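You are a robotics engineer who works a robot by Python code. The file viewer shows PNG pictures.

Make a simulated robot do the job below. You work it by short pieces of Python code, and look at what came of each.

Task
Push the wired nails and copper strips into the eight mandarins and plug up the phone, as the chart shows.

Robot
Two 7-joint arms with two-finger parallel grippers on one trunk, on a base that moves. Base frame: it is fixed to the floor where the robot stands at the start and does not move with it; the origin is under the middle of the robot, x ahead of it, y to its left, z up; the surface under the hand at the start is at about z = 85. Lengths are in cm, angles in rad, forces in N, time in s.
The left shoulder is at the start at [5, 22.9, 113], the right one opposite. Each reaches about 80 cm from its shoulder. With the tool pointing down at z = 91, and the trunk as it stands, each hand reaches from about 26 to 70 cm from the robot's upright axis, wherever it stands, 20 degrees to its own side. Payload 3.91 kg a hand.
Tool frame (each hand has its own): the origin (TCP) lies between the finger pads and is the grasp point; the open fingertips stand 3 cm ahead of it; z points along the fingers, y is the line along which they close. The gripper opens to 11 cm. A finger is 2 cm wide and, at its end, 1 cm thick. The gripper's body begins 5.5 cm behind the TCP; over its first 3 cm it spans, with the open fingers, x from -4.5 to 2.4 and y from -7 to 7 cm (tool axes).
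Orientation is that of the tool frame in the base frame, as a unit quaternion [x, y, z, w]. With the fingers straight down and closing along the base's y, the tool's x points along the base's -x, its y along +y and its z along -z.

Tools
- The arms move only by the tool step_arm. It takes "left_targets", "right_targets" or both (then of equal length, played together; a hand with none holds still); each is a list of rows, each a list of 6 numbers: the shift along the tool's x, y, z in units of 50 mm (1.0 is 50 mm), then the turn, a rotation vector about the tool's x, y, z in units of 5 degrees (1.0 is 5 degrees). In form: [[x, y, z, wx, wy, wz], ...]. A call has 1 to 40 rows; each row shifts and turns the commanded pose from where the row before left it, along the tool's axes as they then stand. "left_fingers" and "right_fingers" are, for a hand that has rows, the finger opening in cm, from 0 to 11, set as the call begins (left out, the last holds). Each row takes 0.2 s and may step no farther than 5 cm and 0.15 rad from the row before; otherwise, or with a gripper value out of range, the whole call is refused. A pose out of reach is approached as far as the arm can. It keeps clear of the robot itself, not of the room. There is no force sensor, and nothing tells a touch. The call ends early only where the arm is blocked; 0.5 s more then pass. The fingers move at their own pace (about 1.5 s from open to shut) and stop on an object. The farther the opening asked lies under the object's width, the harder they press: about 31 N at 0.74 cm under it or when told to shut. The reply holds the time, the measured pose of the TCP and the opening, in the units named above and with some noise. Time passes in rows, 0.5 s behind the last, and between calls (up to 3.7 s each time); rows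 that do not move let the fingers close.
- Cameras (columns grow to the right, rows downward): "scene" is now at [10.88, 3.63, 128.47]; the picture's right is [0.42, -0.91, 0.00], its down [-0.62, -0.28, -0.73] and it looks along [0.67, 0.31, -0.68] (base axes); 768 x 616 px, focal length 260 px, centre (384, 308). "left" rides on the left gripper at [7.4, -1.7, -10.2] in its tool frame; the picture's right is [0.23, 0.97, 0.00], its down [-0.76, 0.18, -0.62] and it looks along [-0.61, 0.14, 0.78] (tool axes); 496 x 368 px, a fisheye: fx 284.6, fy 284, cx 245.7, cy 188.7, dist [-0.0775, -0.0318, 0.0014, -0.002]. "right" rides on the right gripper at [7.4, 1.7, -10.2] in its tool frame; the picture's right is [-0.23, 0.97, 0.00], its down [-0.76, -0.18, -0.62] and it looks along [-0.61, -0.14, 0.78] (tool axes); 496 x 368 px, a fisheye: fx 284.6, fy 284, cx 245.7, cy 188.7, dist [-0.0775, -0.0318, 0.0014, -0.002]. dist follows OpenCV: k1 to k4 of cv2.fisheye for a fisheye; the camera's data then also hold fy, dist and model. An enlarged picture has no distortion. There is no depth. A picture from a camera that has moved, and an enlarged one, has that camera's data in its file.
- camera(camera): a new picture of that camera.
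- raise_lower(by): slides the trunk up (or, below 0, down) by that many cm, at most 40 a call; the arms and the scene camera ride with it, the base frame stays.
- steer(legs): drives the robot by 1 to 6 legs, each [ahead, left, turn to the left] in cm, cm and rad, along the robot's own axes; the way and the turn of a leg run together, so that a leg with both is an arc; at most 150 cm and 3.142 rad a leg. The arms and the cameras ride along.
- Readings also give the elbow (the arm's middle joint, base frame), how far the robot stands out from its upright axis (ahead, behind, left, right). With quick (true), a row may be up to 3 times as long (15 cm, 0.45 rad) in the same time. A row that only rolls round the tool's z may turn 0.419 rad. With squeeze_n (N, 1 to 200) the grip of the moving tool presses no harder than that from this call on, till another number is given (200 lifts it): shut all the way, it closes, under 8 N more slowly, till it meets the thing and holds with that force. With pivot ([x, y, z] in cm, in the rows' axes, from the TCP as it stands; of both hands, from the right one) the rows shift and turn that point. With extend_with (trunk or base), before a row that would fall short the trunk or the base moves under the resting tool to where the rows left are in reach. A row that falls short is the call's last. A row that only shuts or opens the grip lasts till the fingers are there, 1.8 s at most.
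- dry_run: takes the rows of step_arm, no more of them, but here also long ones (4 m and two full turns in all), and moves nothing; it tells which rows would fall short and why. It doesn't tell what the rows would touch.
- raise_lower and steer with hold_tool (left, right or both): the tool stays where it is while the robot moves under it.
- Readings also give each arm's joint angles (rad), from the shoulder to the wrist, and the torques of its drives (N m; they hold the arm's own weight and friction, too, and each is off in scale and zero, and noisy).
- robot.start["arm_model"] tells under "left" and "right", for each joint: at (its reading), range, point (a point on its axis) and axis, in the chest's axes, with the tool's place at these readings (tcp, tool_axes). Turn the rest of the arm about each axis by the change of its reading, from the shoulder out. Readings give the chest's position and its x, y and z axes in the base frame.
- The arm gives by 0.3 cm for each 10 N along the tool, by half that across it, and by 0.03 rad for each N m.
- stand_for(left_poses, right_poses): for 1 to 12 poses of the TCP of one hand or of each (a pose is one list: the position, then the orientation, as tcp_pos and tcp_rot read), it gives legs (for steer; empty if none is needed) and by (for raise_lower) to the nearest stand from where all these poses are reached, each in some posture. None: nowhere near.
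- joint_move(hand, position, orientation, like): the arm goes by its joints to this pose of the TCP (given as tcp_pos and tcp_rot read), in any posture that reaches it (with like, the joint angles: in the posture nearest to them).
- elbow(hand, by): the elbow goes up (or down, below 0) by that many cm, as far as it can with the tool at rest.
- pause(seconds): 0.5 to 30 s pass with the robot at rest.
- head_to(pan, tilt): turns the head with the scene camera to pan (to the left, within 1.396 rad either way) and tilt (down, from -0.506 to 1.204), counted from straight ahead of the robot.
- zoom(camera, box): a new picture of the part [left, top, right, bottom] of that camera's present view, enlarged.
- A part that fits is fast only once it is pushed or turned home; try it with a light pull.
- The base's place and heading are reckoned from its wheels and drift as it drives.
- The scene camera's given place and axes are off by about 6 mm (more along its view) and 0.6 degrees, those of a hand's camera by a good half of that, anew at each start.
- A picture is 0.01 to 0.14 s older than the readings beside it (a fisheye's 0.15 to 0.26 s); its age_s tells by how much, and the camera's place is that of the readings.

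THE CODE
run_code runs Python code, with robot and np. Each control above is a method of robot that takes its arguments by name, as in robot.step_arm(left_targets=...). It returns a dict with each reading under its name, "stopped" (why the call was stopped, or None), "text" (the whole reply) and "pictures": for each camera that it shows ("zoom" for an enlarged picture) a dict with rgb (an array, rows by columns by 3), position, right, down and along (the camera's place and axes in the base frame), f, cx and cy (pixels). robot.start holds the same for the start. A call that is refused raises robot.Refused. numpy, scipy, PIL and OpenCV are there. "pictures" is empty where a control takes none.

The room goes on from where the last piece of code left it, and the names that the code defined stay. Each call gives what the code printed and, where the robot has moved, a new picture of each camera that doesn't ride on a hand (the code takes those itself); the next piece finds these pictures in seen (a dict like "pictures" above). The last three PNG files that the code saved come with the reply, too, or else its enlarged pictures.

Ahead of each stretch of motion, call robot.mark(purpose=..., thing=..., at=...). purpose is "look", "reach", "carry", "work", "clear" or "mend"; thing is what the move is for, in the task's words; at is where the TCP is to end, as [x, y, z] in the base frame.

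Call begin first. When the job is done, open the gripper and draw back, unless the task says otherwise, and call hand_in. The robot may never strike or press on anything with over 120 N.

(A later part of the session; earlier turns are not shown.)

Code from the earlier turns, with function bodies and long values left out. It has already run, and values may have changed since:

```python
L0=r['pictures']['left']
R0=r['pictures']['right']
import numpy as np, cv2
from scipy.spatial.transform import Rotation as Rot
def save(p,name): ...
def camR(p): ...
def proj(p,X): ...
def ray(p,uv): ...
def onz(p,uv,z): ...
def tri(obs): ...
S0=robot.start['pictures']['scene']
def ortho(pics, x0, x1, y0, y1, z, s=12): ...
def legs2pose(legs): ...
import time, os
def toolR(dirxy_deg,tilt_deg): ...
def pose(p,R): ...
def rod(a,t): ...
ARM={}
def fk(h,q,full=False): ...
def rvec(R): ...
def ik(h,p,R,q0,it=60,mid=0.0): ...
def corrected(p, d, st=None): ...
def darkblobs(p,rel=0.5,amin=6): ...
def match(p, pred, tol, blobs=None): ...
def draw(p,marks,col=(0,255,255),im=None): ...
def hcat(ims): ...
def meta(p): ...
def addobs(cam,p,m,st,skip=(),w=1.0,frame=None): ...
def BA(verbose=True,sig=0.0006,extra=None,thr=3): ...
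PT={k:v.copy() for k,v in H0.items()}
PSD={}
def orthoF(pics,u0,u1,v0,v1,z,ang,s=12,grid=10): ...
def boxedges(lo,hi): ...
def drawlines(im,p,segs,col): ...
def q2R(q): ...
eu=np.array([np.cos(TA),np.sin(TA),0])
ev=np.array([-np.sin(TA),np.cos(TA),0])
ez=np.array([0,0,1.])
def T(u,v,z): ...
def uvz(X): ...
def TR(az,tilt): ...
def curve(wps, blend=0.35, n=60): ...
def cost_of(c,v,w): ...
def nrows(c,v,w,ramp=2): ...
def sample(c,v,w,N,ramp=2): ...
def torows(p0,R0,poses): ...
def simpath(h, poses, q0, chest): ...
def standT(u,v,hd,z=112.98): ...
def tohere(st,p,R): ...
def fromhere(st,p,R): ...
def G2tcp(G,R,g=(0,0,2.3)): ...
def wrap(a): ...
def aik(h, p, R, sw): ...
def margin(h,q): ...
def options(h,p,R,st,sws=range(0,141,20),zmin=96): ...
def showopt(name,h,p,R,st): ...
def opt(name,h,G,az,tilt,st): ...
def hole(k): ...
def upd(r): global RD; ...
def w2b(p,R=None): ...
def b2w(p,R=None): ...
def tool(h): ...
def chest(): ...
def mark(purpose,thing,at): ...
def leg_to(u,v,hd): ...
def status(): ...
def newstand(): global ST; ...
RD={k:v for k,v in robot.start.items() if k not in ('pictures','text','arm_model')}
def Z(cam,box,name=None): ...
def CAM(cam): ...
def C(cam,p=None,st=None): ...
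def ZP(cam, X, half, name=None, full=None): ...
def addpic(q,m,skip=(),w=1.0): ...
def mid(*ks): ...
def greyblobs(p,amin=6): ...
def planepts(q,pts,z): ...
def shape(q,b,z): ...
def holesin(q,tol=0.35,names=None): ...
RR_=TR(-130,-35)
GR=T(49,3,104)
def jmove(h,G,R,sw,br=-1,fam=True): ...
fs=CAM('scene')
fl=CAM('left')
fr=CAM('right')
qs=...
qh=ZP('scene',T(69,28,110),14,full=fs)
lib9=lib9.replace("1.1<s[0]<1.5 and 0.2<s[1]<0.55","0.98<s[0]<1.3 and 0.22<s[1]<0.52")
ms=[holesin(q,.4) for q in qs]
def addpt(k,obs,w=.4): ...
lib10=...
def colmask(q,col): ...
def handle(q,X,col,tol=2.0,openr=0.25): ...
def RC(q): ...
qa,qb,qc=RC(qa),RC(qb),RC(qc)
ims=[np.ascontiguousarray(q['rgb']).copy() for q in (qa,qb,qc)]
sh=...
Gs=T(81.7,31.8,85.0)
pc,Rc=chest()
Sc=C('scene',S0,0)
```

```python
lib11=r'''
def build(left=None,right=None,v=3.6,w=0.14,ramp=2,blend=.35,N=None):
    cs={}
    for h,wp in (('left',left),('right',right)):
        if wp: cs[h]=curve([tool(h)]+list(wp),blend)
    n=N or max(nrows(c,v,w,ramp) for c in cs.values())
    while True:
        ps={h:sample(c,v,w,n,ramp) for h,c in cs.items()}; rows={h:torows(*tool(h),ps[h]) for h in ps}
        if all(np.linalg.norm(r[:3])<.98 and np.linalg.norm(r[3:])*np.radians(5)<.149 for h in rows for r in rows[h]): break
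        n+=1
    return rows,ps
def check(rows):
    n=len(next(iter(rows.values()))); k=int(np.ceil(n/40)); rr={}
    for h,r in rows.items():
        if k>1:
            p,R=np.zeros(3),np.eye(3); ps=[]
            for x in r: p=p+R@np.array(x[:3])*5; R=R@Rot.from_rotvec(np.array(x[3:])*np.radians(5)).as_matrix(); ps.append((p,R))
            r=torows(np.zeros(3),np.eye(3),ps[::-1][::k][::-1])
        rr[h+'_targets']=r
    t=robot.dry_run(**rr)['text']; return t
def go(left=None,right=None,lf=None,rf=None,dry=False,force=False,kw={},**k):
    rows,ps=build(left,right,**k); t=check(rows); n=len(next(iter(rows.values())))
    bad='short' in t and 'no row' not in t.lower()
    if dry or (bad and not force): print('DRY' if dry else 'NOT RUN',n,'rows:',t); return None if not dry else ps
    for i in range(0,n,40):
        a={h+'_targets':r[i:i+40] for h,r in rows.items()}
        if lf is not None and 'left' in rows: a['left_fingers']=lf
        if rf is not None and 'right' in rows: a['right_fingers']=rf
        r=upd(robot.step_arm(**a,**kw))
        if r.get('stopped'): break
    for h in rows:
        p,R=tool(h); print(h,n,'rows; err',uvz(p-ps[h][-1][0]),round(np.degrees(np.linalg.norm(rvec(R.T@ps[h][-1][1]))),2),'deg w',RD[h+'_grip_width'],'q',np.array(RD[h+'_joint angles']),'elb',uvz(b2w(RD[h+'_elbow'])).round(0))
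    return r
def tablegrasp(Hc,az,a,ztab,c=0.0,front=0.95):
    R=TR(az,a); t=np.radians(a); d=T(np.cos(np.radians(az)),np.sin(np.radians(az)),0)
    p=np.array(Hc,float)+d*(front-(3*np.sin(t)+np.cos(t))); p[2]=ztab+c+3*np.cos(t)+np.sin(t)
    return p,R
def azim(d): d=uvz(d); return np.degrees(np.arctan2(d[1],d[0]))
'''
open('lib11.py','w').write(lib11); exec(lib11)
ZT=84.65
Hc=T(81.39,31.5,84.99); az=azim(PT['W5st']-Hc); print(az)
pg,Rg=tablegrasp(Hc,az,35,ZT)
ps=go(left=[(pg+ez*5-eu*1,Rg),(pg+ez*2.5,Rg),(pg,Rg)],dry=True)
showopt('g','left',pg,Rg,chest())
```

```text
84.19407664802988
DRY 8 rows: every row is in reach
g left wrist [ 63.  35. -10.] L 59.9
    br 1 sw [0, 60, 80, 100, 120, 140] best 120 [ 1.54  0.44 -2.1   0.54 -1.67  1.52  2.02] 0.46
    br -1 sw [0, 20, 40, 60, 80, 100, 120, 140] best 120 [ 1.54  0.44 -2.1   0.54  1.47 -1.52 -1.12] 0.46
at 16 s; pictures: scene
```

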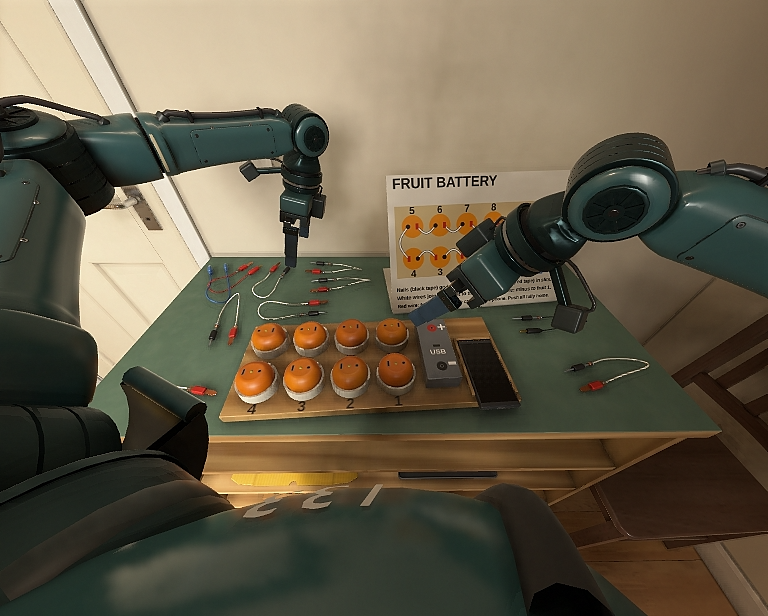

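```python
mark('reach','copper strip of the rear white wire',pg)
r=go(left=[(pg+ez*6-eu*1+ev*1,Rg),(pg+ez*2.5,Rg)],lf=3.0,v=2.6)
fs=CAM('scene'); fl=CAM('left')
qa=ZP('scene',Hc+ez*1.5,6.5,full=fs); qb=ZP('left',Hc,5,full=fl); qc=ZP('scene',T(78,17,100),14,full=fs)
def toolbox(im,q,h,w=None):
    P,R=tool(h); w=(w or RD[h+'_grip_width'])/2
    for lo,hi in (([-1,w,1],[1,w+1,3]),([-1,-w-1,1],[1,-w,3])): drawlines(im,q,[(R@A+P,R@B+P) for A,B in boxedges(lo,hi)],(255,255,0))
    return im
ia=toolbox(draw(qa,{'H':proj(qa,Hc),'t':proj(qa,PT['W5st'])}),qa,'left'); ib=toolbox(draw(qb,{'H':proj(qb,Hc),'t':proj(qb,PT['W5st'])}),qb,'left')
save(hcat([ia,ib]),'z1.png'); save(hcat([qc,fl]),'z2.png')
```

```text
left 9 rows; err [ 0.03  0.04 -0.17] 0.52 deg w 3.03 q [ 1.59  0.46 -2.1   0.59  1.47 -1.56 -1.12] elb [ 54.  31. 113.]
at 18 s; pictures: scene, z1.png, z2.png
```

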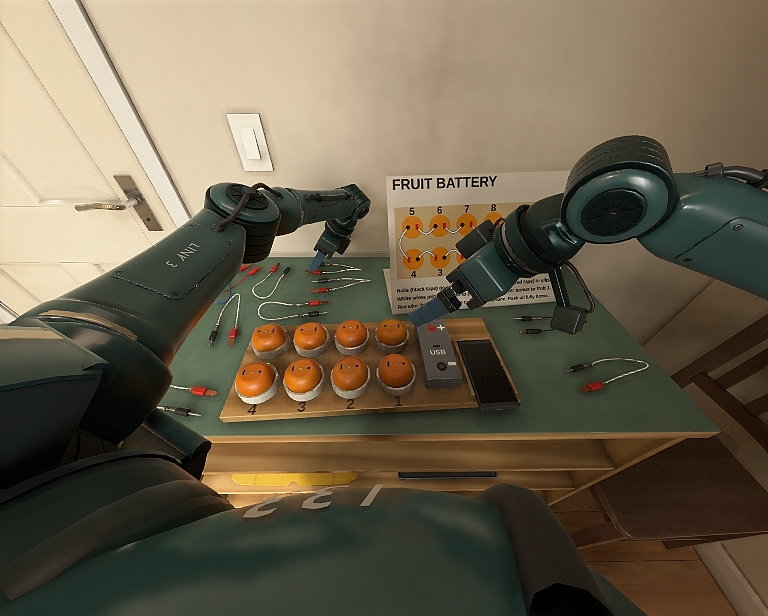

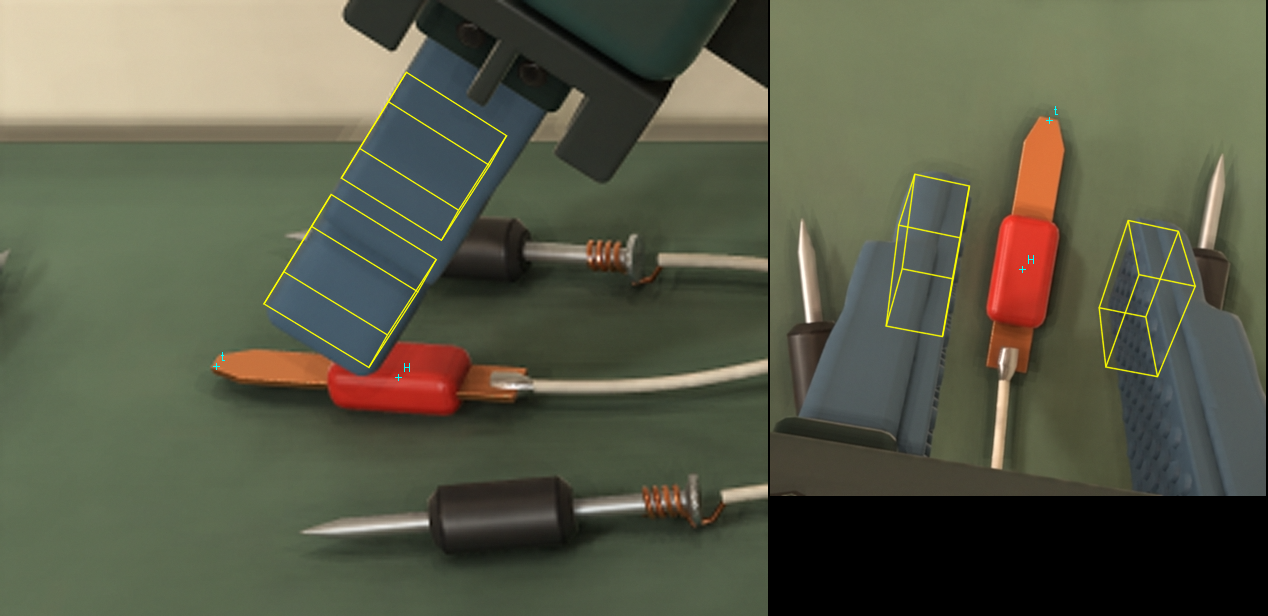

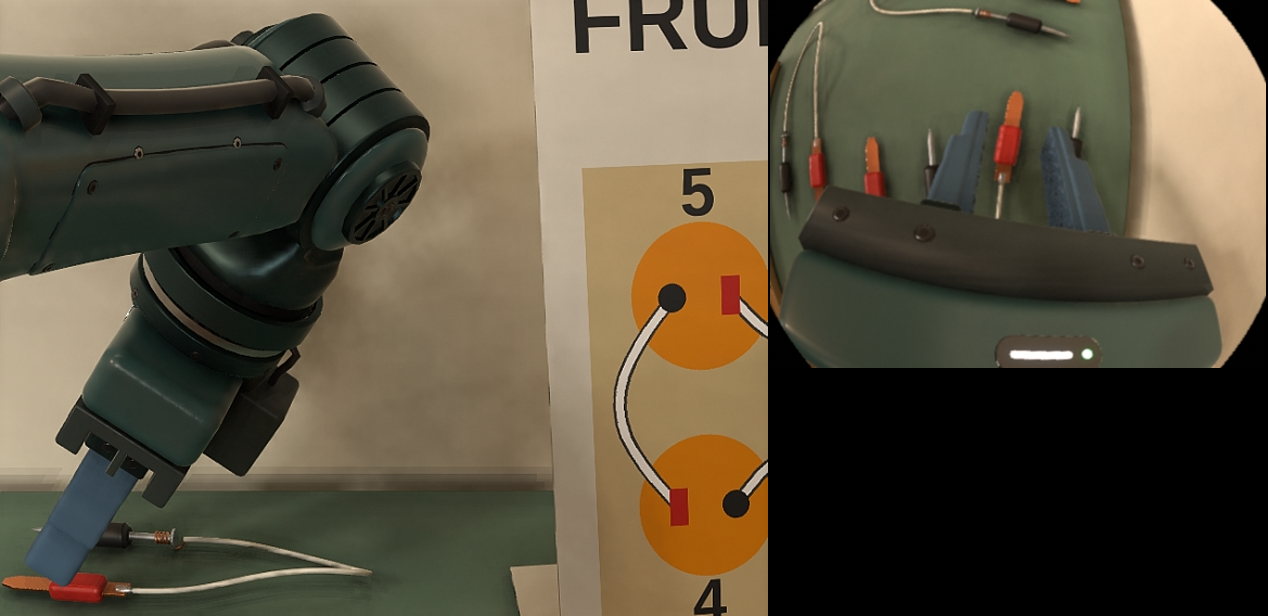

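```python
addpt('W5st',[(qa,(213,364)),(qb,(279,118))]); addpt('W5nt',[(qa,(285,235)),(qb,(452,154))]); addpt('W4nt',[(qa,(300,533)),(qb,(31,219))])
BA()
qb=RC(qb); b=handle(qb,Hc,'red'); zs=np.mean([PT['W4st'][2],PT['W5st'][2]]); Hc=onz(qb,b['uv'],zs)
print([ (k,PT[k][2].round(2)) for k in PT if k[0]=='W'],PT['6s'],uvz(Hc),azim(PT['W5st']-Hc),shape(qb,b,zs))
ZT=zs-0.35; az=azim(PT['W5st']-Hc)
pg,Rg=tablegrasp(Hc,az,35,ZT,c=0.0); print(ZT,uvz(pg))
r=go(left=[(pg+ez*0.15,Rg)],v=1.0)
print(RD['left_joint torques'])
```

```text
n 145 median res 0.2 cost 44.0 it 4
scene [0.14 0.05 0.32] [-0.17 -0.01 -0.45] sd [0.12 0.15 0.15] [0.13 0.12 0.12]
left [0.12 0.37 0.41] [-0.39  0.17  0.03] sd [0.1  0.11 0.12] [0.14 0.12 0.12]
right [-0.33 -0.18  0.96] [-0.11 -0.07 -0.03] sd [0.08 0.13 0.1 ] [0.12 0.12 0.12]
stand 1 [0.05 0.27 0.02] -0.025 sd [0.06 0.06]
pose noise rms 0.013 0.00027
bad []
[('W1nt', np.float64(85.39)), ('W1st', np.float64(85.18)), ('W3nt', np.float64(85.24)), ('W5st', np.float64(85.04)), ('W5nt', np.float64(85.1)), ('W4st', np.float64(85.08)), ('W4nt', np.float64(85.25)), ('W3st', np.float64(85.13))] [45.13 38.23 91.16] [81.33 31.39 85.06] 84.63913301348161 (array([2.33, 1.26]), np.float64(-79.84052270443377))
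84.70891034994565 [81.19 29.81 87.74]
left 5 rows; err [0.15 0.02 0.1 ] 0.27 deg w 3.03 q [ 1.54  0.43 -2.09  0.54  1.46 -1.53 -1.11] elb [ 53.  30. 111.]
[11.88, -0.91, 1.75, -2.63, -0.14, -0.1, 0.06]
at 19 s; pictures: scene
```

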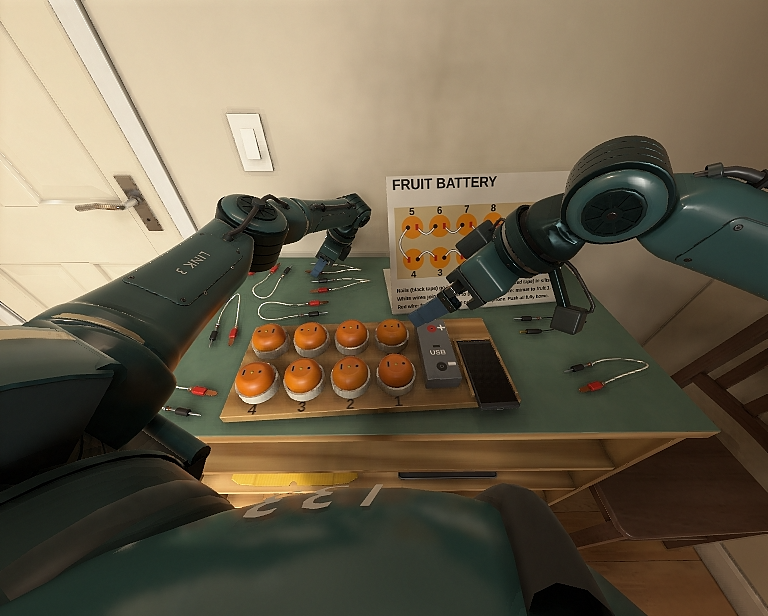

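```python
def rel(h,pc,rd):
    P=np.array(rd[h+'_tcp_pos']); R=q2R(rd[h+'_tcp_rot']); return R.T@(pc['position']-P), R.T@camR(pc)
fl=CAM('left'); fr=CAM('right'); fs=CAM('scene')
print(RD['left_tcp_rot'],RD['left_tcp_pos'])
for h,pcs in (('left',[(L0,robot.start),(fl,RD)]),('right',[(R0,robot.start),(fr,RD)])):
    for pc,rd in pcs:
        t,Rm=rel(h,pc,rd); print(h,t.round(3).tolist(),np.degrees(Rot.from_matrix(Rm).as_rotvec()).round(2).tolist())
qa=ZP('scene',Hc+ez*1,5.5,full=fs); qb=ZP('left',Hc,4,full=fl)
ia=toolbox(draw(qa,{'H':proj(qa,Hc),'t':proj(qa,PT['W5st'])}),qa,'left'); ib=toolbox(draw(qb,{'H':proj(qb,Hc),'t':proj(qb,PT['W5st'])}),qb,'left')
save(hcat([qa,qb]),'z1.png'); save(hcat([ia,ib]),'z2.png')
```

```text
[0.612, 0.732, 0.195, -0.23] [70.25, 50.36, 87.97]
left [7.56, -1.73, -10.14] [-32.5, -25.84, 73.77]
left [7.396, -1.894, -10.175] [-32.44, -25.9, 73.69]
right [7.39, 1.88, -10.25] [-27.46, -34.44, 98.78]
right [7.193, 1.845, -10.12] [-27.44, -34.71, 98.81]
at 19 s; pictures: z1.png, z2.png
```

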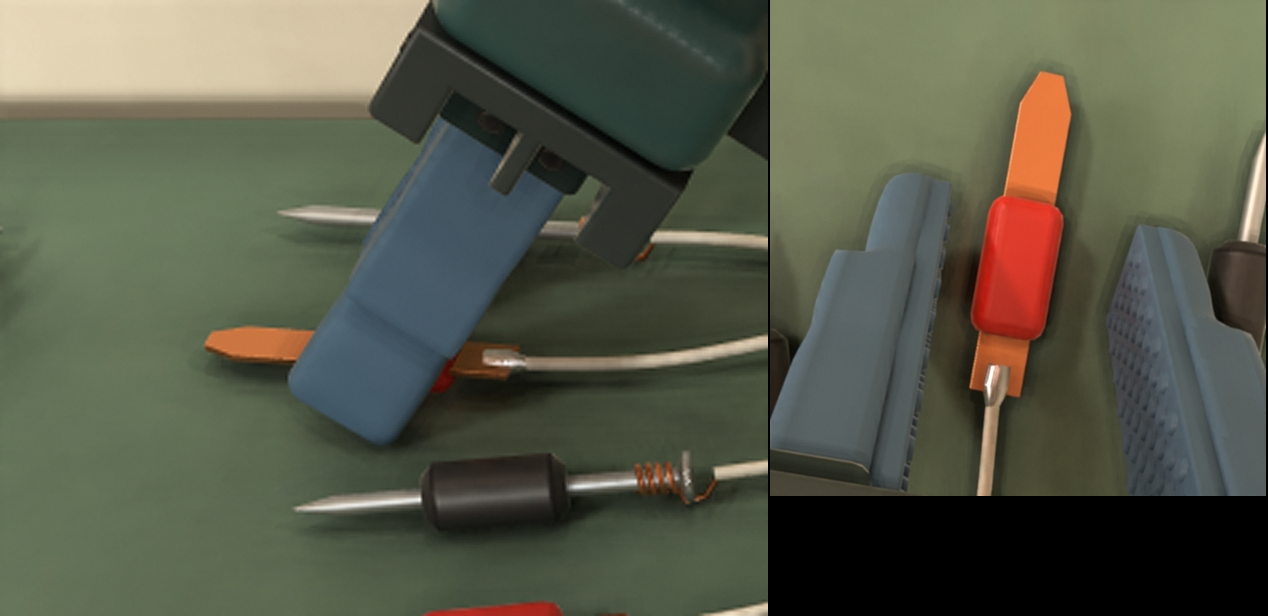

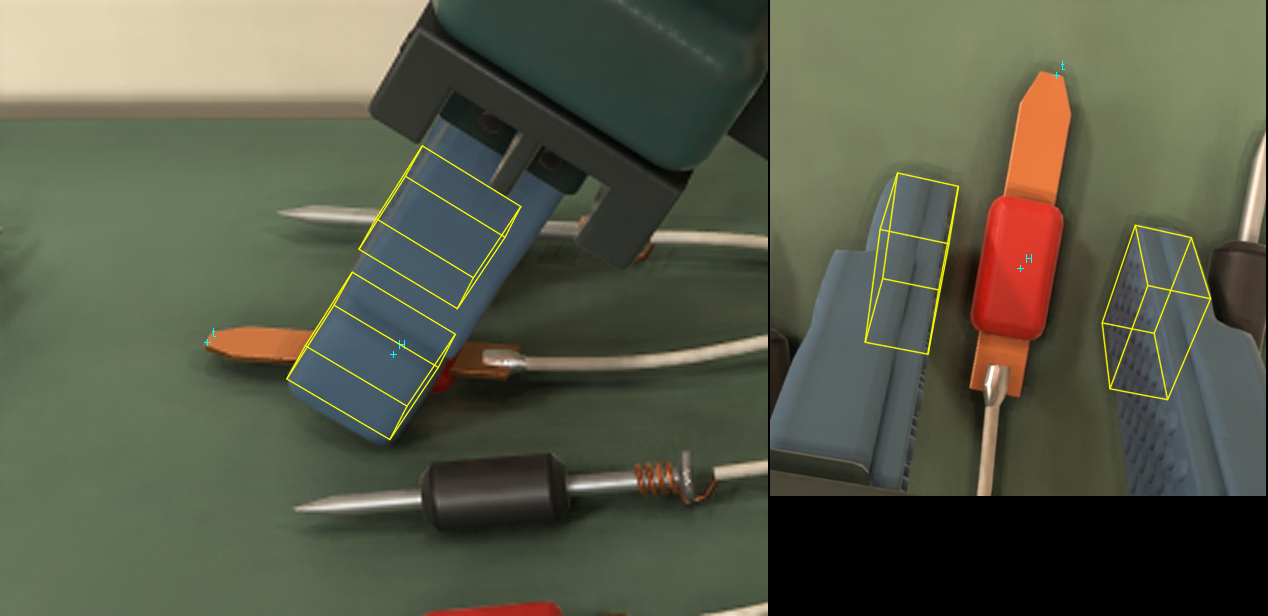

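```python
MOUNT={h:(np.array([7.4,-1.7*sg,-10.2]),ARM[h]['R'].T@camR(p0)) for h,sg,p0 in (('left',1,L0),('right',-1,R0))}
lib12=r'''
FULL={}
def upd(r):
    global RD
    if 'left_tcp_pos' in r or 'right_tcp_pos' in r:
        RD={**RD,**{k:v for k,v in r.items() if k not in ('pictures','text')}}
    if r.get('stopped'): print('STOPPED:',r['stopped'])
    FULL.clear(); return r
def CAM(cam):
    if cam not in FULL:
        p=robot.camera(camera=cam)['pictures'][cam]; p['cam']=cam; FULL[cam]=p
    return FULL[cam]
def toolof(h,p):
    t,Rm=MOUNT[h]; R=camR(p)@Rm.T; return b2w(p['position']-R@t,R)
def tool(h): return toolof(h,CAM(h))
def nudge(h,d,n=1,f=None,dR=None,hold=0,**kw):
    # shift by world vector d; returns actual minus asked
    p,R=tool(h); rows=[[float(x) for x in np.r_[R.T@d/5/n,np.zeros(3) if dR is None else R.T@dR/n/np.radians(5)]]]*n+[[0.]*6]*hold
    a={h+'_targets':rows}
    if f is not None: a[h+'_fingers']=f
    r=upd(robot.step_arm(**a,**kw)); p2,R2=tool(h)
    print('asked',uvz(d),'got',uvz(p2-p),'turn',np.degrees(uvz(rvec(R2@R.T))),'w',RD[h+'_grip_width'],'tq',RD[h+'_joint torques'])
    return p2-p-d
def grip(h,f,n=1,**kw):
    p,R=tool(h); r=upd(robot.step_arm(**{h+'_targets':[[0.]*6]*n,h+'_fingers':f},**kw)); p2,R2=tool(h)
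    print(h,'grip',RD[h+'_grip_width'],'moved',uvz(p2-p),np.degrees(uvz(rvec(R2@R.T))))
'''
open('lib12.py','w').write(lib12); exec(lib12)
p,R=tool('left'); print('off',uvz(p-pg),np.degrees(uvz(rvec(R@Rg.T))))
d=pg-p-ez*0.1
nudge('left',d,n=1)
```

```text
off [-0.05  0.05  0.23] [ 0.03 -0.18 -0.02]
asked [ 0.05 -0.05 -0.33] got [ 0.13 -0.05 -0.06] turn [ 0.17 -0.08  0.04] w 3.03 tq [9.58, -1.13, 1.66, -1.58, 0.33, 0.42, 0.13]
at 20 s; pictures: scene
```

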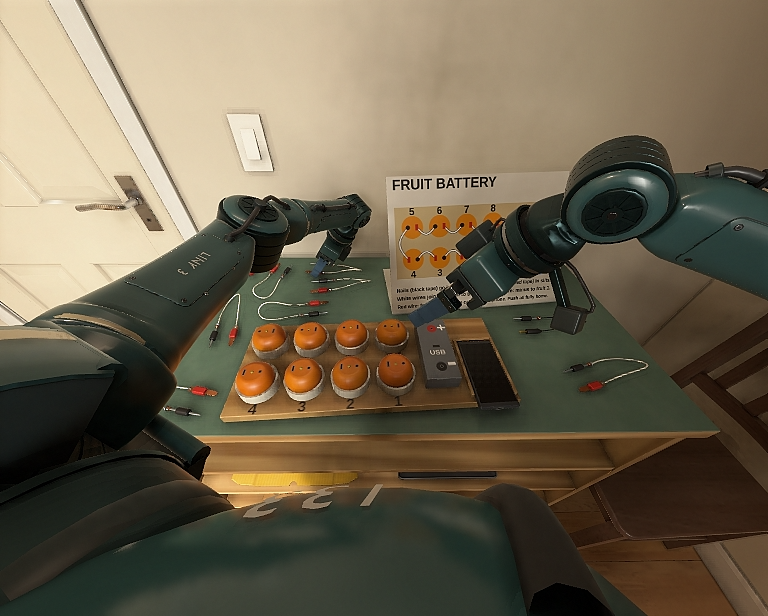

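```python
ZTF=ZT+0.17
nudge('left',ez*0.25,n=1,f=0,hold=4)
qa=ZP('scene',Hc+ez*1,5.5); qb=ZP('left',Hc,4)
save(hcat([qa,qb]),'z1.png')
p,R=tool('left'); print('off',uvz(p-pg))
```

```text
asked [0.   0.   0.25] got [-0.15 -0.19  0.09] turn [-0.25  0.14  0.07] w 1.19 tq [11.99, -0.05, 1.97, -2.39, -0.11, 0.89, 0.12]
off [-0.08 -0.19  0.26]
at 21 s; pictures: scene, z1.png
```

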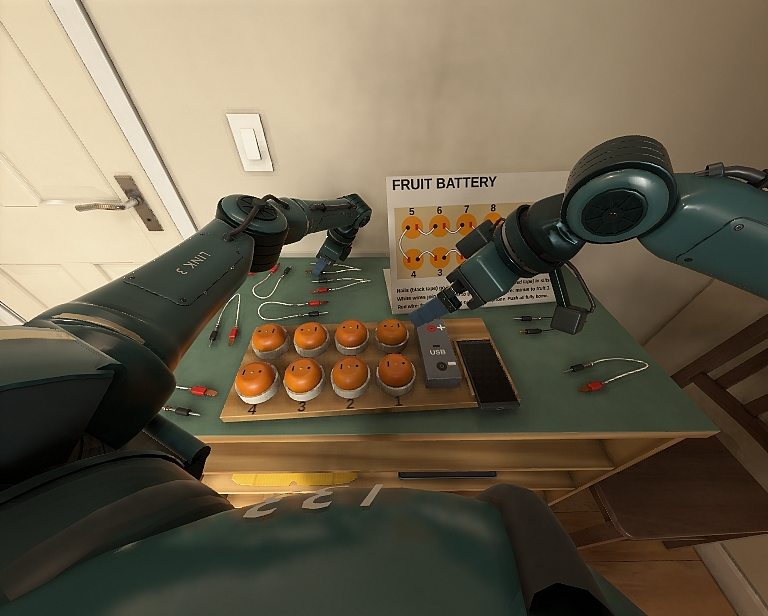

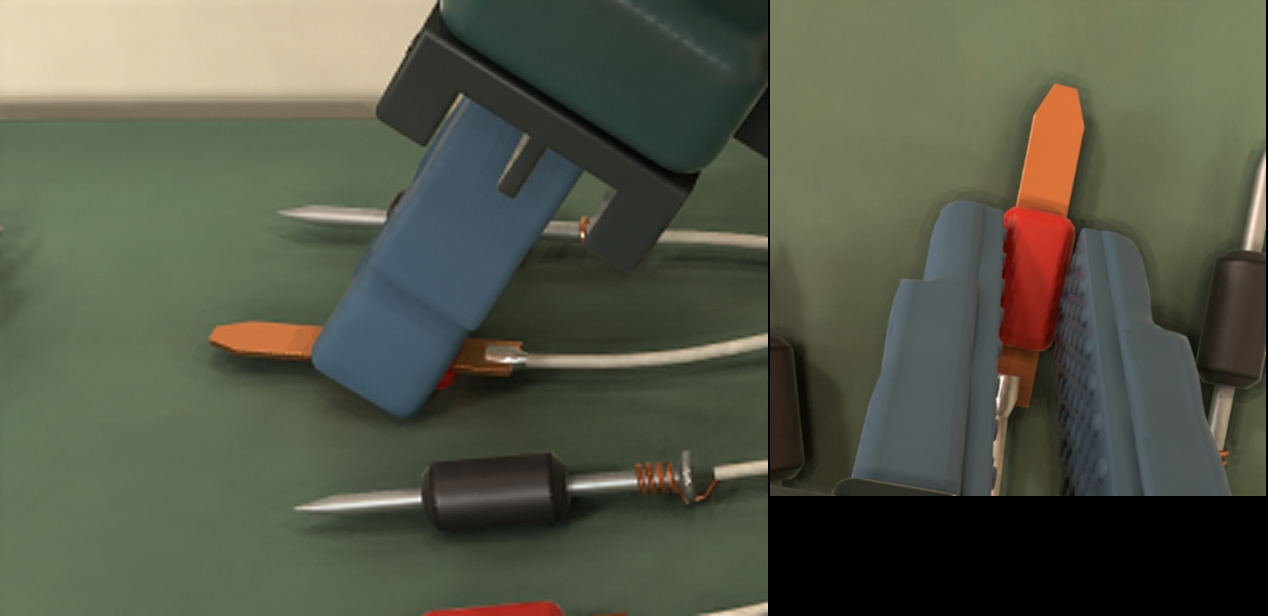

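```python
gS=np.array([-0.2,0,3.1])
def at(G,az,tilt,g=None): R=TR(az,tilt); return (G2tcp(G,R,gS if g is None else g),R)
wp=[(pg+ez*5-eu*.7+ev*1,Rg),at(T(77.5,35,102),88,15),at(T(70,36,117),93,-35)]
mark('carry','white wire for fruits 6 and 7',wp[-1][0])
r=go(left=wp,v=2.2,w=.1)
ZP('scene',T(72,33,102),26,'z1.png'); save(hcat([CAM('left'),CAM('right')]),'z2.png')
```

```text
left 19 rows; err [-0.01  0.21 -0.2 ] 0.28 deg w 1.19 q [ 2.18  1.22 -1.67  1.06  2.12 -1.84 -1.05] elb [ 43.  53. 120.]
at 26 s; pictures: scene, z1.png, z2.png
```

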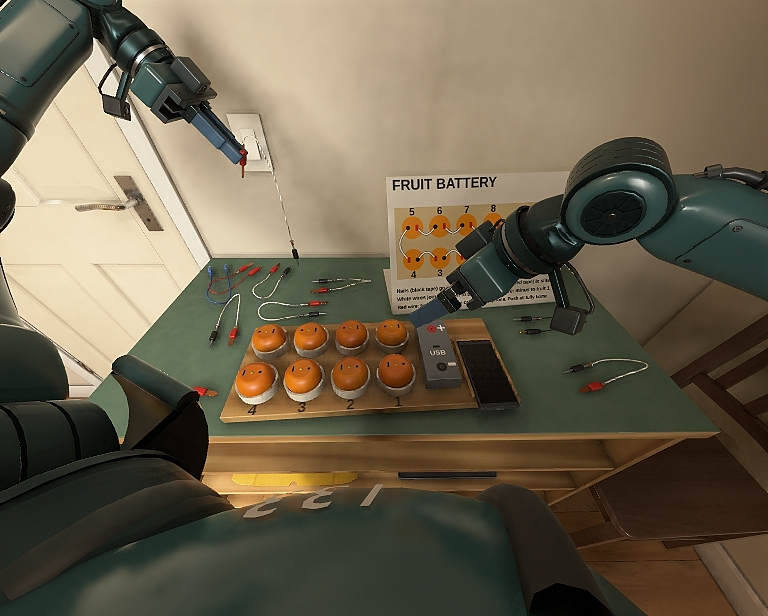

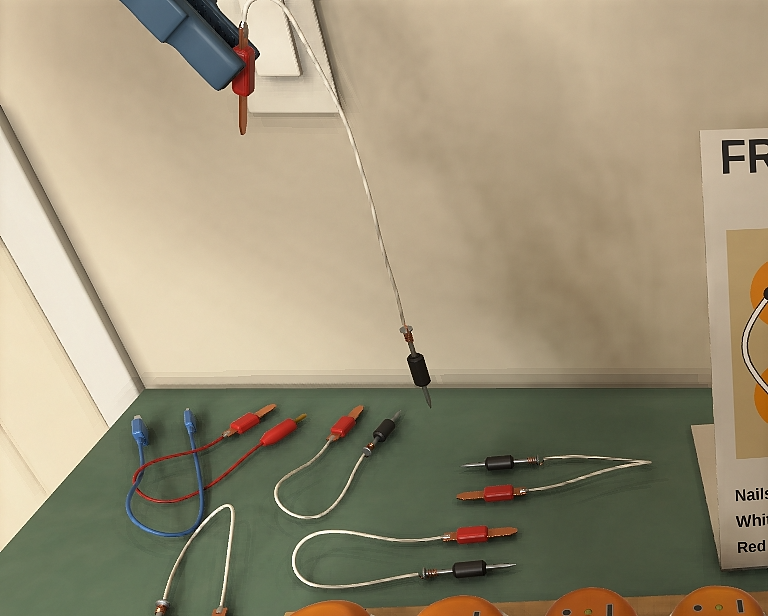

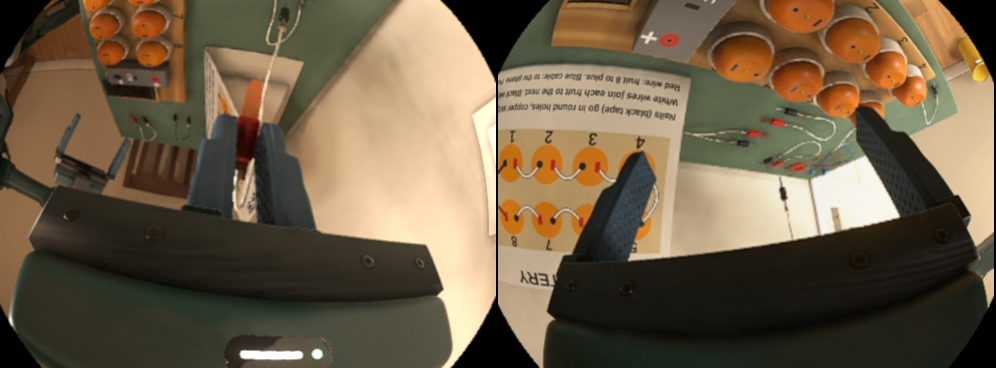

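```python
old=dict(FULL); FULL.clear()
p,R=tool('left'); Gs=p+R@gS
qa=ZP('scene',Gs-ez*.5,5.5); qb=ZP('left',Gs-ez*.5,4)
qn=ZP('scene',T(70,32,98),8); qr=ZP('right',T(70,32,98),7)
save(hcat([qa,qb]),'z1.png'); save(hcat([qn,qr]),'z2.png')
save(hcat([old['right'],CAM('right'),old['left'],CAM('left')]),'z3.png')
```

```text
at 27 s; pictures: z1.png, z2.png, z3.png
```

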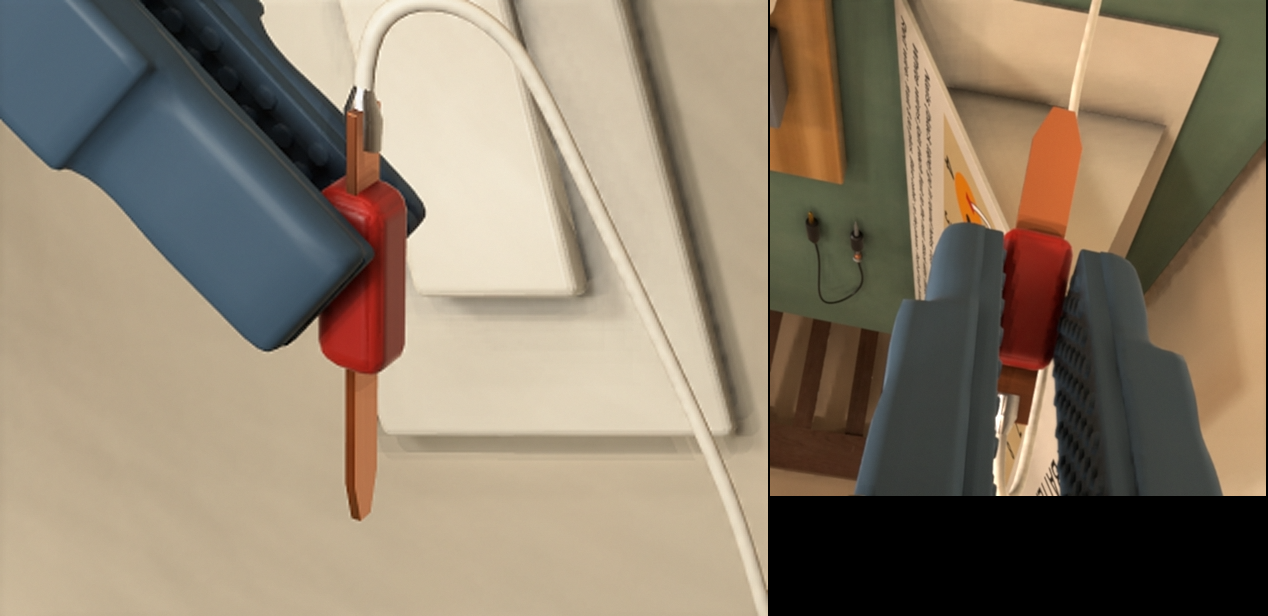

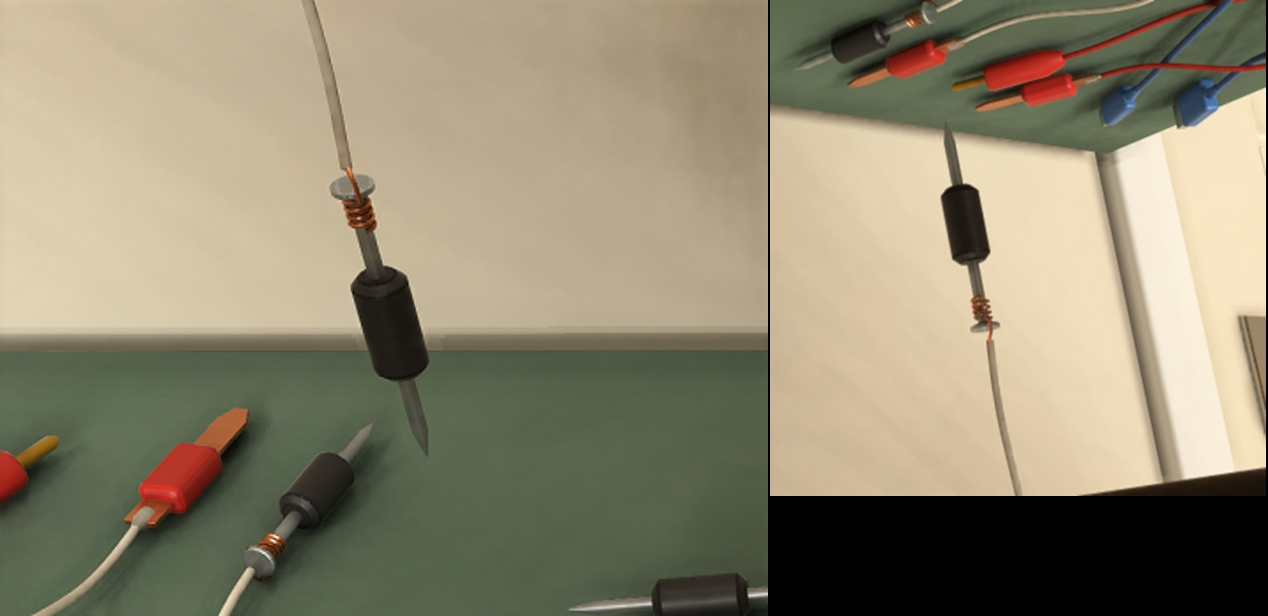

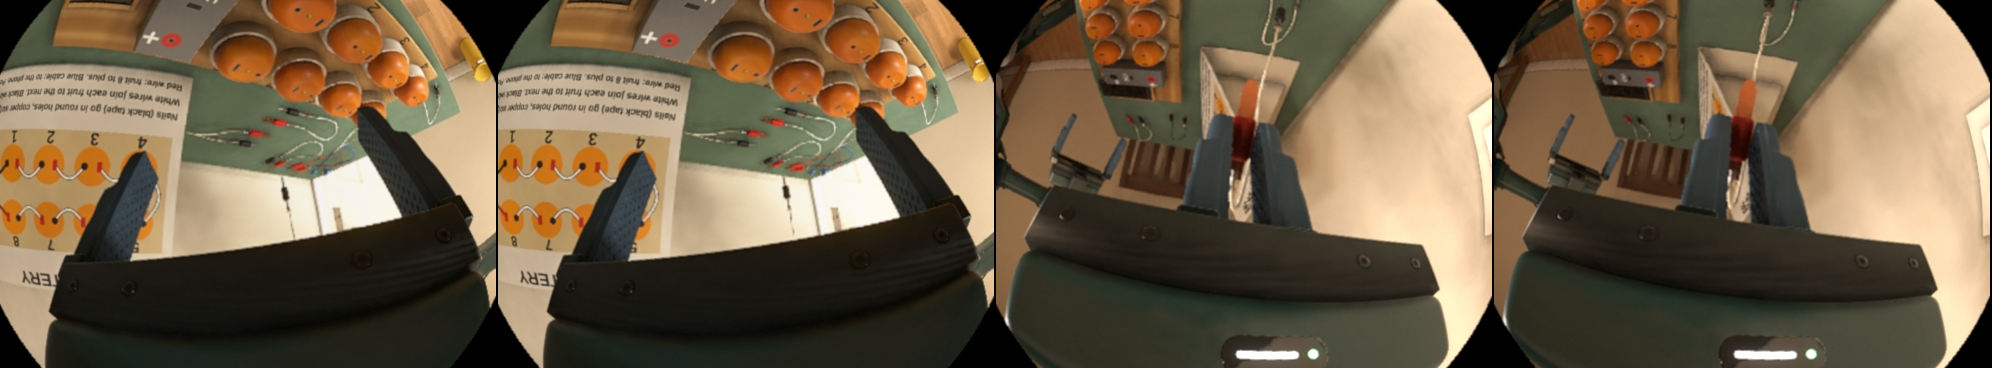

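```python
lib13=r'''
from scipy.ndimage import map_coordinates
def rev(prof,n=24):
    t=np.linspace(0,2*np.pi,n,endpoint=False); return np.concatenate([np.c_[r*np.cos(t),r*np.sin(t),np.full(n,z)] for z,r in prof])
def slab(prof): return np.array([[sx*tx/2,sy*wy/2,z] for z,tx,wy in prof for sx in(-1,1) for sy in(-1,1)])
def rbox(tx,wy,z0,z1,r):
    dirs=np.array([[np.cos(a)*np.cos(e),np.sin(a)*np.cos(e),np.sin(e)] for a in np.linspace(0,np.pi/2,4) for e in np.linspace(0,np.pi/2,4)])
    return np.concatenate([(np.array([tx/2-r,wy/2-r,(z1-z0)/2-r])+dirs*r)*[a,b,c]+[0,0,(z0+z1)/2] for a in(-1,1) for b in(-1,1) for c in(-1,1)])
MODEL={'strip':[slab([(0,.1,.36),(.6,.12,.9),(2.3,.12,.9)]),rbox(.7,1.3,2.2,4.6,.2),slab([(4.5,.12,.9),(5.6,.12,.9)])],
       'nail':[rev([(0,.015),(.75,.165),(2.3,.165)]),rev([(2.2,.42),(2.4,.6),(4.4,.6),(4.6,.42)]),rev([(4.5,.165),(5.6,.165)]),rev([(6.5,.38),(6.6,.38)])]}
def rayboxhit(o,P,lo,hi):
    d=P-o; d=np.where(np.abs(d)<1e-9,1e-9,d); t1=(np.array(lo)-o)/d; t2=(np.array(hi)-o)/d
    tn=np.minimum(t1,t2).max(1); tf=np.maximum(t1,t2).min(1); return (tn<tf)&(tn<1)&(tf>0)
def handocc(q,X,m=0.1):
    occ=np.zeros(len(X),bool)
    for h,(P,R,w) in q.get('tools',{}).items():
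        o=R.T@(q['position']-P); L=(X-P)@R; w=w/2
        for lo,hi in (([-1-m,w-m,-6],[1+m,w+1.2,3.1+m]),([-1-m,-w-1.2,-6],[1+m,-w+m,3.1+m]),([-1-m,w,-6],[1+m,w+1.8,.5]),([-1-m,-w-1.8,-6],[1+m,-w,.5]),([-2.4,-5.7,-10.5],[2.4,5.7,-5.3]),([-3.3,-3.3,-24],[3.3,3.3,-10.5])):
            occ|=rayboxhit(o,L,lo,hi)
    return occ
def contour(q,kind,p,R,step=0.08,zmin=None):
    pcs=MODEL[kind]; Hs=[]; out=[]
    for V in pcs:
        uv=proj(q,V@R.T+p); idx=cv2.convexHull(uv.astype(np.float32),returnPoints=False)[:,0]; Hs.append((uv[idx],V[idx]))
    s=q['f']/((p-q['position'])@camR(q)[:,2]); L=[];Nn=[]
    for i,(U,V) in enumerate(Hs):
        U2=np.r_[U,U[:1]]; V2=np.r_[V,V[:1]]; seg=np.linalg.norm(np.diff(U2,axis=0),axis=1); cs=np.r_[0,np.cumsum(seg)]; c=U.mean(0)
        for x in np.arange(0,cs[-1],step*s):
            j=min(np.searchsorted(cs,x,'right')-1,len(seg)-1); f=(x-cs[j])/max(seg[j],1e-9); u=U2[j]+(U2[j+1]-U2[j])*f
            if any(cv2.pointPolygonTest(Hs[k][0].astype(np.float32),(float(u[0]),float(u[1])),True)>-1.5 for k in range(len(Hs)) if k!=i): continue
            t=(U2[j+1]-U2[j])/max(seg[j],1e-9); n=np.array([t[1],-t[0]]); n=n if n@(u-c)>0 else -n
            L.append(V2[j]+(V2[j+1]-V2[j])*f); Nn.append(n)
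    L=np.array(L); Nn=np.array(Nn); k=~handocc(q,L@R.T+p)
    if zmin is not None: k&=(L@R.T+p)[:,2]>zmin
    return L[k],Nn[k],s
def grads(q,sg):
    key=('g',round(sg,1))
    if key not in q:
        im=np.sqrt(np.asarray(q['rgb']).astype(np.float32)*255); im=cv2.GaussianBlur(im,(0,0),sg)
        Y=im.mean(2); im=np.stack([Y,(im[...,0]-im[...,1])*1.0,(im[...,1]-im[...,2])*1.0],2)
        gx=cv2.Sobel(im,cv2.CV_32F,1,0)*sg/8; gy=cv2.Sobel(im,cv2.CV_32F,0,1)*sg/8
        q[key]=np.stack([(gx*gx).sum(2),(gx*gy).sum(2),(gy*gy).sum(2)],2)
    return q[key]
def resp(q,uv,n,sg,sub=False):
    G=grads(q,sg); h,w=G.shape[:2]
    if sub: g=np.stack([map_coordinates(G[...,i],[uv[...,1]-.5,uv[...,0]-.5],order=1,cval=0) for i in range(3)],-1)
    else:
        x=np.floor(uv[...,0]).astype(int); y=np.floor(uv[...,1]).astype(int); ok=(x>=0)&(x<w)&(y>=0)&(y<h)
        g=G[np.clip(y,0,h-1),np.clip(x,0,w-1)]*ok[...,None]
    a=g[...,0]*n[...,0]**2+2*g[...,1]*n[...,0]*n[...,1]+g[...,2]*n[...,1]**2; b=g[...,0]+g[...,2]-a
    return np.sqrt(np.maximum(a-0.7*b,0))
def fitpart(qs,kind,p,R,rng=0.6,ang=0,zmin=None,rots=None,verbose=True,sp=(.5,.15,.05),piv=3.0):
    # p: tip, R: part axes (z from the tip to the wire, y the width). coarse search, then edge refinement
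    c0=np.array([0,0,piv]); best=None
    if rng>0:
        rots=rots if rots is not None else ([np.zeros(3)] if not ang else [R@np.radians([a,b,0]) for a in (-ang,0,ang) for b in (-ang,0,ang)])
        st=max(.07,rng/22); g=np.arange(-rng,rng+1e-6,st); Dl=np.stack(np.meshgrid(g,g,g,indexing='ij'),-1).reshape(-1,3)
        for w in rots:
            R1=Rot.from_rotvec(w).as_matrix()@R; p1=p+R@c0-R1@c0; tot=np.zeros(len(Dl))
            for q in qs:
                L,n,s=contour(q,kind,p1,R1,.12,zmin)
                if len(L)<5: continue
                uv=proj(q,L@R1.T+p1); cc=p1+R1@c0; sh=proj(q,cc+Dl)-proj(q,cc); cell=max(1,st*s*.6); sg=max(1.2,round(st*s*.45*2)/2)
                K=np.round(sh/cell).astype(int); lo=K.min(0); hi=K.max(0); gx,gy=np.meshgrid(np.arange(lo[0],hi[0]+1),np.arange(lo[1],hi[1]+1),indexing='ij')
                S=np.zeros(gx.shape); sft=np.stack([gx,gy],-1)*cell
                for u,nn in zip(uv,n): S+=np.tanh(resp(q,u+sft,nn,sg)/7)
                tot+=S[K[:,0]-lo[0],K[:,1]-lo[1]]/max(len(L),40)
            tot-=0.03*np.linalg.norm(Dl,axis=1)/rng; i=tot.argmax()
            if best is None or tot[i]>best[0]: best=(tot[i],p1+Dl[i],R1)
        _,p,R=best
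    pI,RI=p.copy(),R.copy()
    for it,win in enumerate((.2,.15,.1,.08,.06,.05,.05)):
        A=[];b=[];W=[];sc=[]
        for q in qs:
            L,n,s=contour(q,kind,p,R,.05,zmin)
            if len(L)<5: sc.append(0); continue
            X=L@R.T+p; uv=proj(q,X); ts=np.arange(-max(win*s,2.5),max(win*s,2.5)+.01,.33)
            r=resp(q,uv[:,None]+ts[None,:,None]*n[:,None],n[:,None],1.2,True); rr=np.tanh(r/14)*np.exp(-.5*(ts/(ts.max()*1.2))**2)
            j=rr.argmax(1); pk=np.zeros(len(j))
            for i in range(len(j)):
                k=j[i]
                while k+1<len(ts) and r[i,k+1]>r[i,k]: k+=1
                while k>0 and r[i,k-1]>r[i,k]: k-=1
                j[i]=k; pk[i]=r[i,k] if 0<k<len(ts)-1 else 0
            e=ts[j]/s; cc=p+R@c0; J=[]
            for k in range(6):
                dX=np.eye(3)[k]*1e-3+0*X if k<3 else np.cross(R[:,k-3]*1e-3,X-cc)
                J.append(((proj(q,X+dX)-uv)*n).sum(1)/1e-3/s)
            w=np.tanh(pk/7)/(1+(e/(win*.5))**2); A.append(np.array(J).T); b.append(e); W.append(w); sc.append(round(float(np.mean((np.abs(e)<.05)*(pk>2.5))),2))
        A=np.concatenate(A); b=np.concatenate(b); W=np.concatenate(W)/.08**2
        pr=np.r_[[1/sp[0]**2]*3,[1/sp[1]**2]*2,1/sp[2]**2]; x0=np.r_[p+R@c0-pI-RI@c0,rvec(RI.T@R)]
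        dx=np.linalg.solve((A.T*W)@A+np.diag(pr),(A.T*W)@b-pr*x0)
        cc=p+R@c0+dx[:3]; R=R@Rot.from_rotvec(dx[3:]).as_matrix(); p=cc-R@c0
    if verbose: print(kind,'tip',uvz(p),'axis',uvz(R[:,2]),'wid az',round(azim(R[:,1]),1),'inliers',sc)
    return p,R
def overlay(q,kind,p,R,marks={},zmin=None,crop=None):
    im=np.ascontiguousarray(q['rgb']).copy(); L,n,s=contour(q,kind,p,R,.1,zmin)
    for u in proj(q,L@R.T+p): cv2.circle(im,(int((u[0]-.5)*16),int((u[1]-.5)*16)),10,(0,255,255),-1,cv2.LINE_AA,4)
    return draw(q,{k:proj(q,X) for k,X in marks.items()},(0,255,0),im)
def ZT_(cam,X,half):
    q=ZP(cam,X,half); q['tools']={h:tool(h)+(RD[h+'_grip_width'],) for h in ('left','right')}; return q
def partR(zax,yax):
    z=zax/np.linalg.norm(zax); y=yax-z*(yax@z); y/=np.linalg.norm(y); return np.stack([np.cross(y,z),y,z],1)
def small(im,h=460): return cv2.resize(im,(int(im.shape[1]*h/im.shape[0]),h),interpolation=cv2.INTER_AREA)
def show(ims,name='z1.png',h=460): save(hcat([small(i['rgb'] if isinstance(i,dict) else i,h) for i in ims]),name)
'''
open('lib13.py','w').write(lib13); exec(lib13)
tl={h:tool(h)+(RD[h+'_grip_width'],) for h in ('left','right')}
for q in (qa,qb,qn,qr): q['tools']=tl
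P,R=tool('left'); dS=R@np.array([np.cos(np.radians(35)),0,np.sin(np.radians(35))])
t=time.time()
ps,Rs=fitpart([qa,qb],'strip',P+R@gS+dS*3.4,partR(-dS,R[:,1]),rng=.8)
print(time.time()-t,'tool frame tip',R.T@(ps-P),'axis',R.T@Rs[:,2],'y',R.T@Rs[:,1],np.degrees(np.arctan2(-(R.T@Rs[:,2])[0],-(R.T@Rs[:,2])[2])))
print('manual',tri([(qa,(360,519)),(qb,(294,108))]),ps)
pn,Rn=fitpart([qn,qr],'nail',T(70,32,95),partR(ez,eu),rng=3)
print(time.time()-t,'manual',tri([(qn,(428,457)),(qr,(176,122))]),pn)
save(hcat([overlay(qa,'strip',ps,Rs),overlay(qb,'strip',ps,Rs)]),'z1.png'); save(hcat([overlay(qn,'nail',pn,Rn),overlay(qr,'nail',pn,Rn)]),'z2.png')
```

```text
strip tip [ 70.15  37.53 113.66] axis [ 0.01 -0.35  0.94] wid az 1.2 inliers [0.71, 0.89]
0.8079352378845215 tool frame tip [2.66 0.21 4.89] axis [-0.82 -0.01 -0.57] y [-0.03  1.    0.02] 55.371170574191886
manual (array([ 57.42,  55.01, 113.52]), array([0.12, 0.12])) [ 57.47  55.01 113.66]
nail tip [72.13 32.81 92.92] axis [-0.01  0.01  1.  ] wid az -0.3 inliers [0.85, 0.62]
2.30375075340271 manual (array([60.42, 50.72, 93.23]), array([0.15, 0.15])) [60.65 50.99 92.92]
at 27 s; pictures: z1.png, z2.png
```

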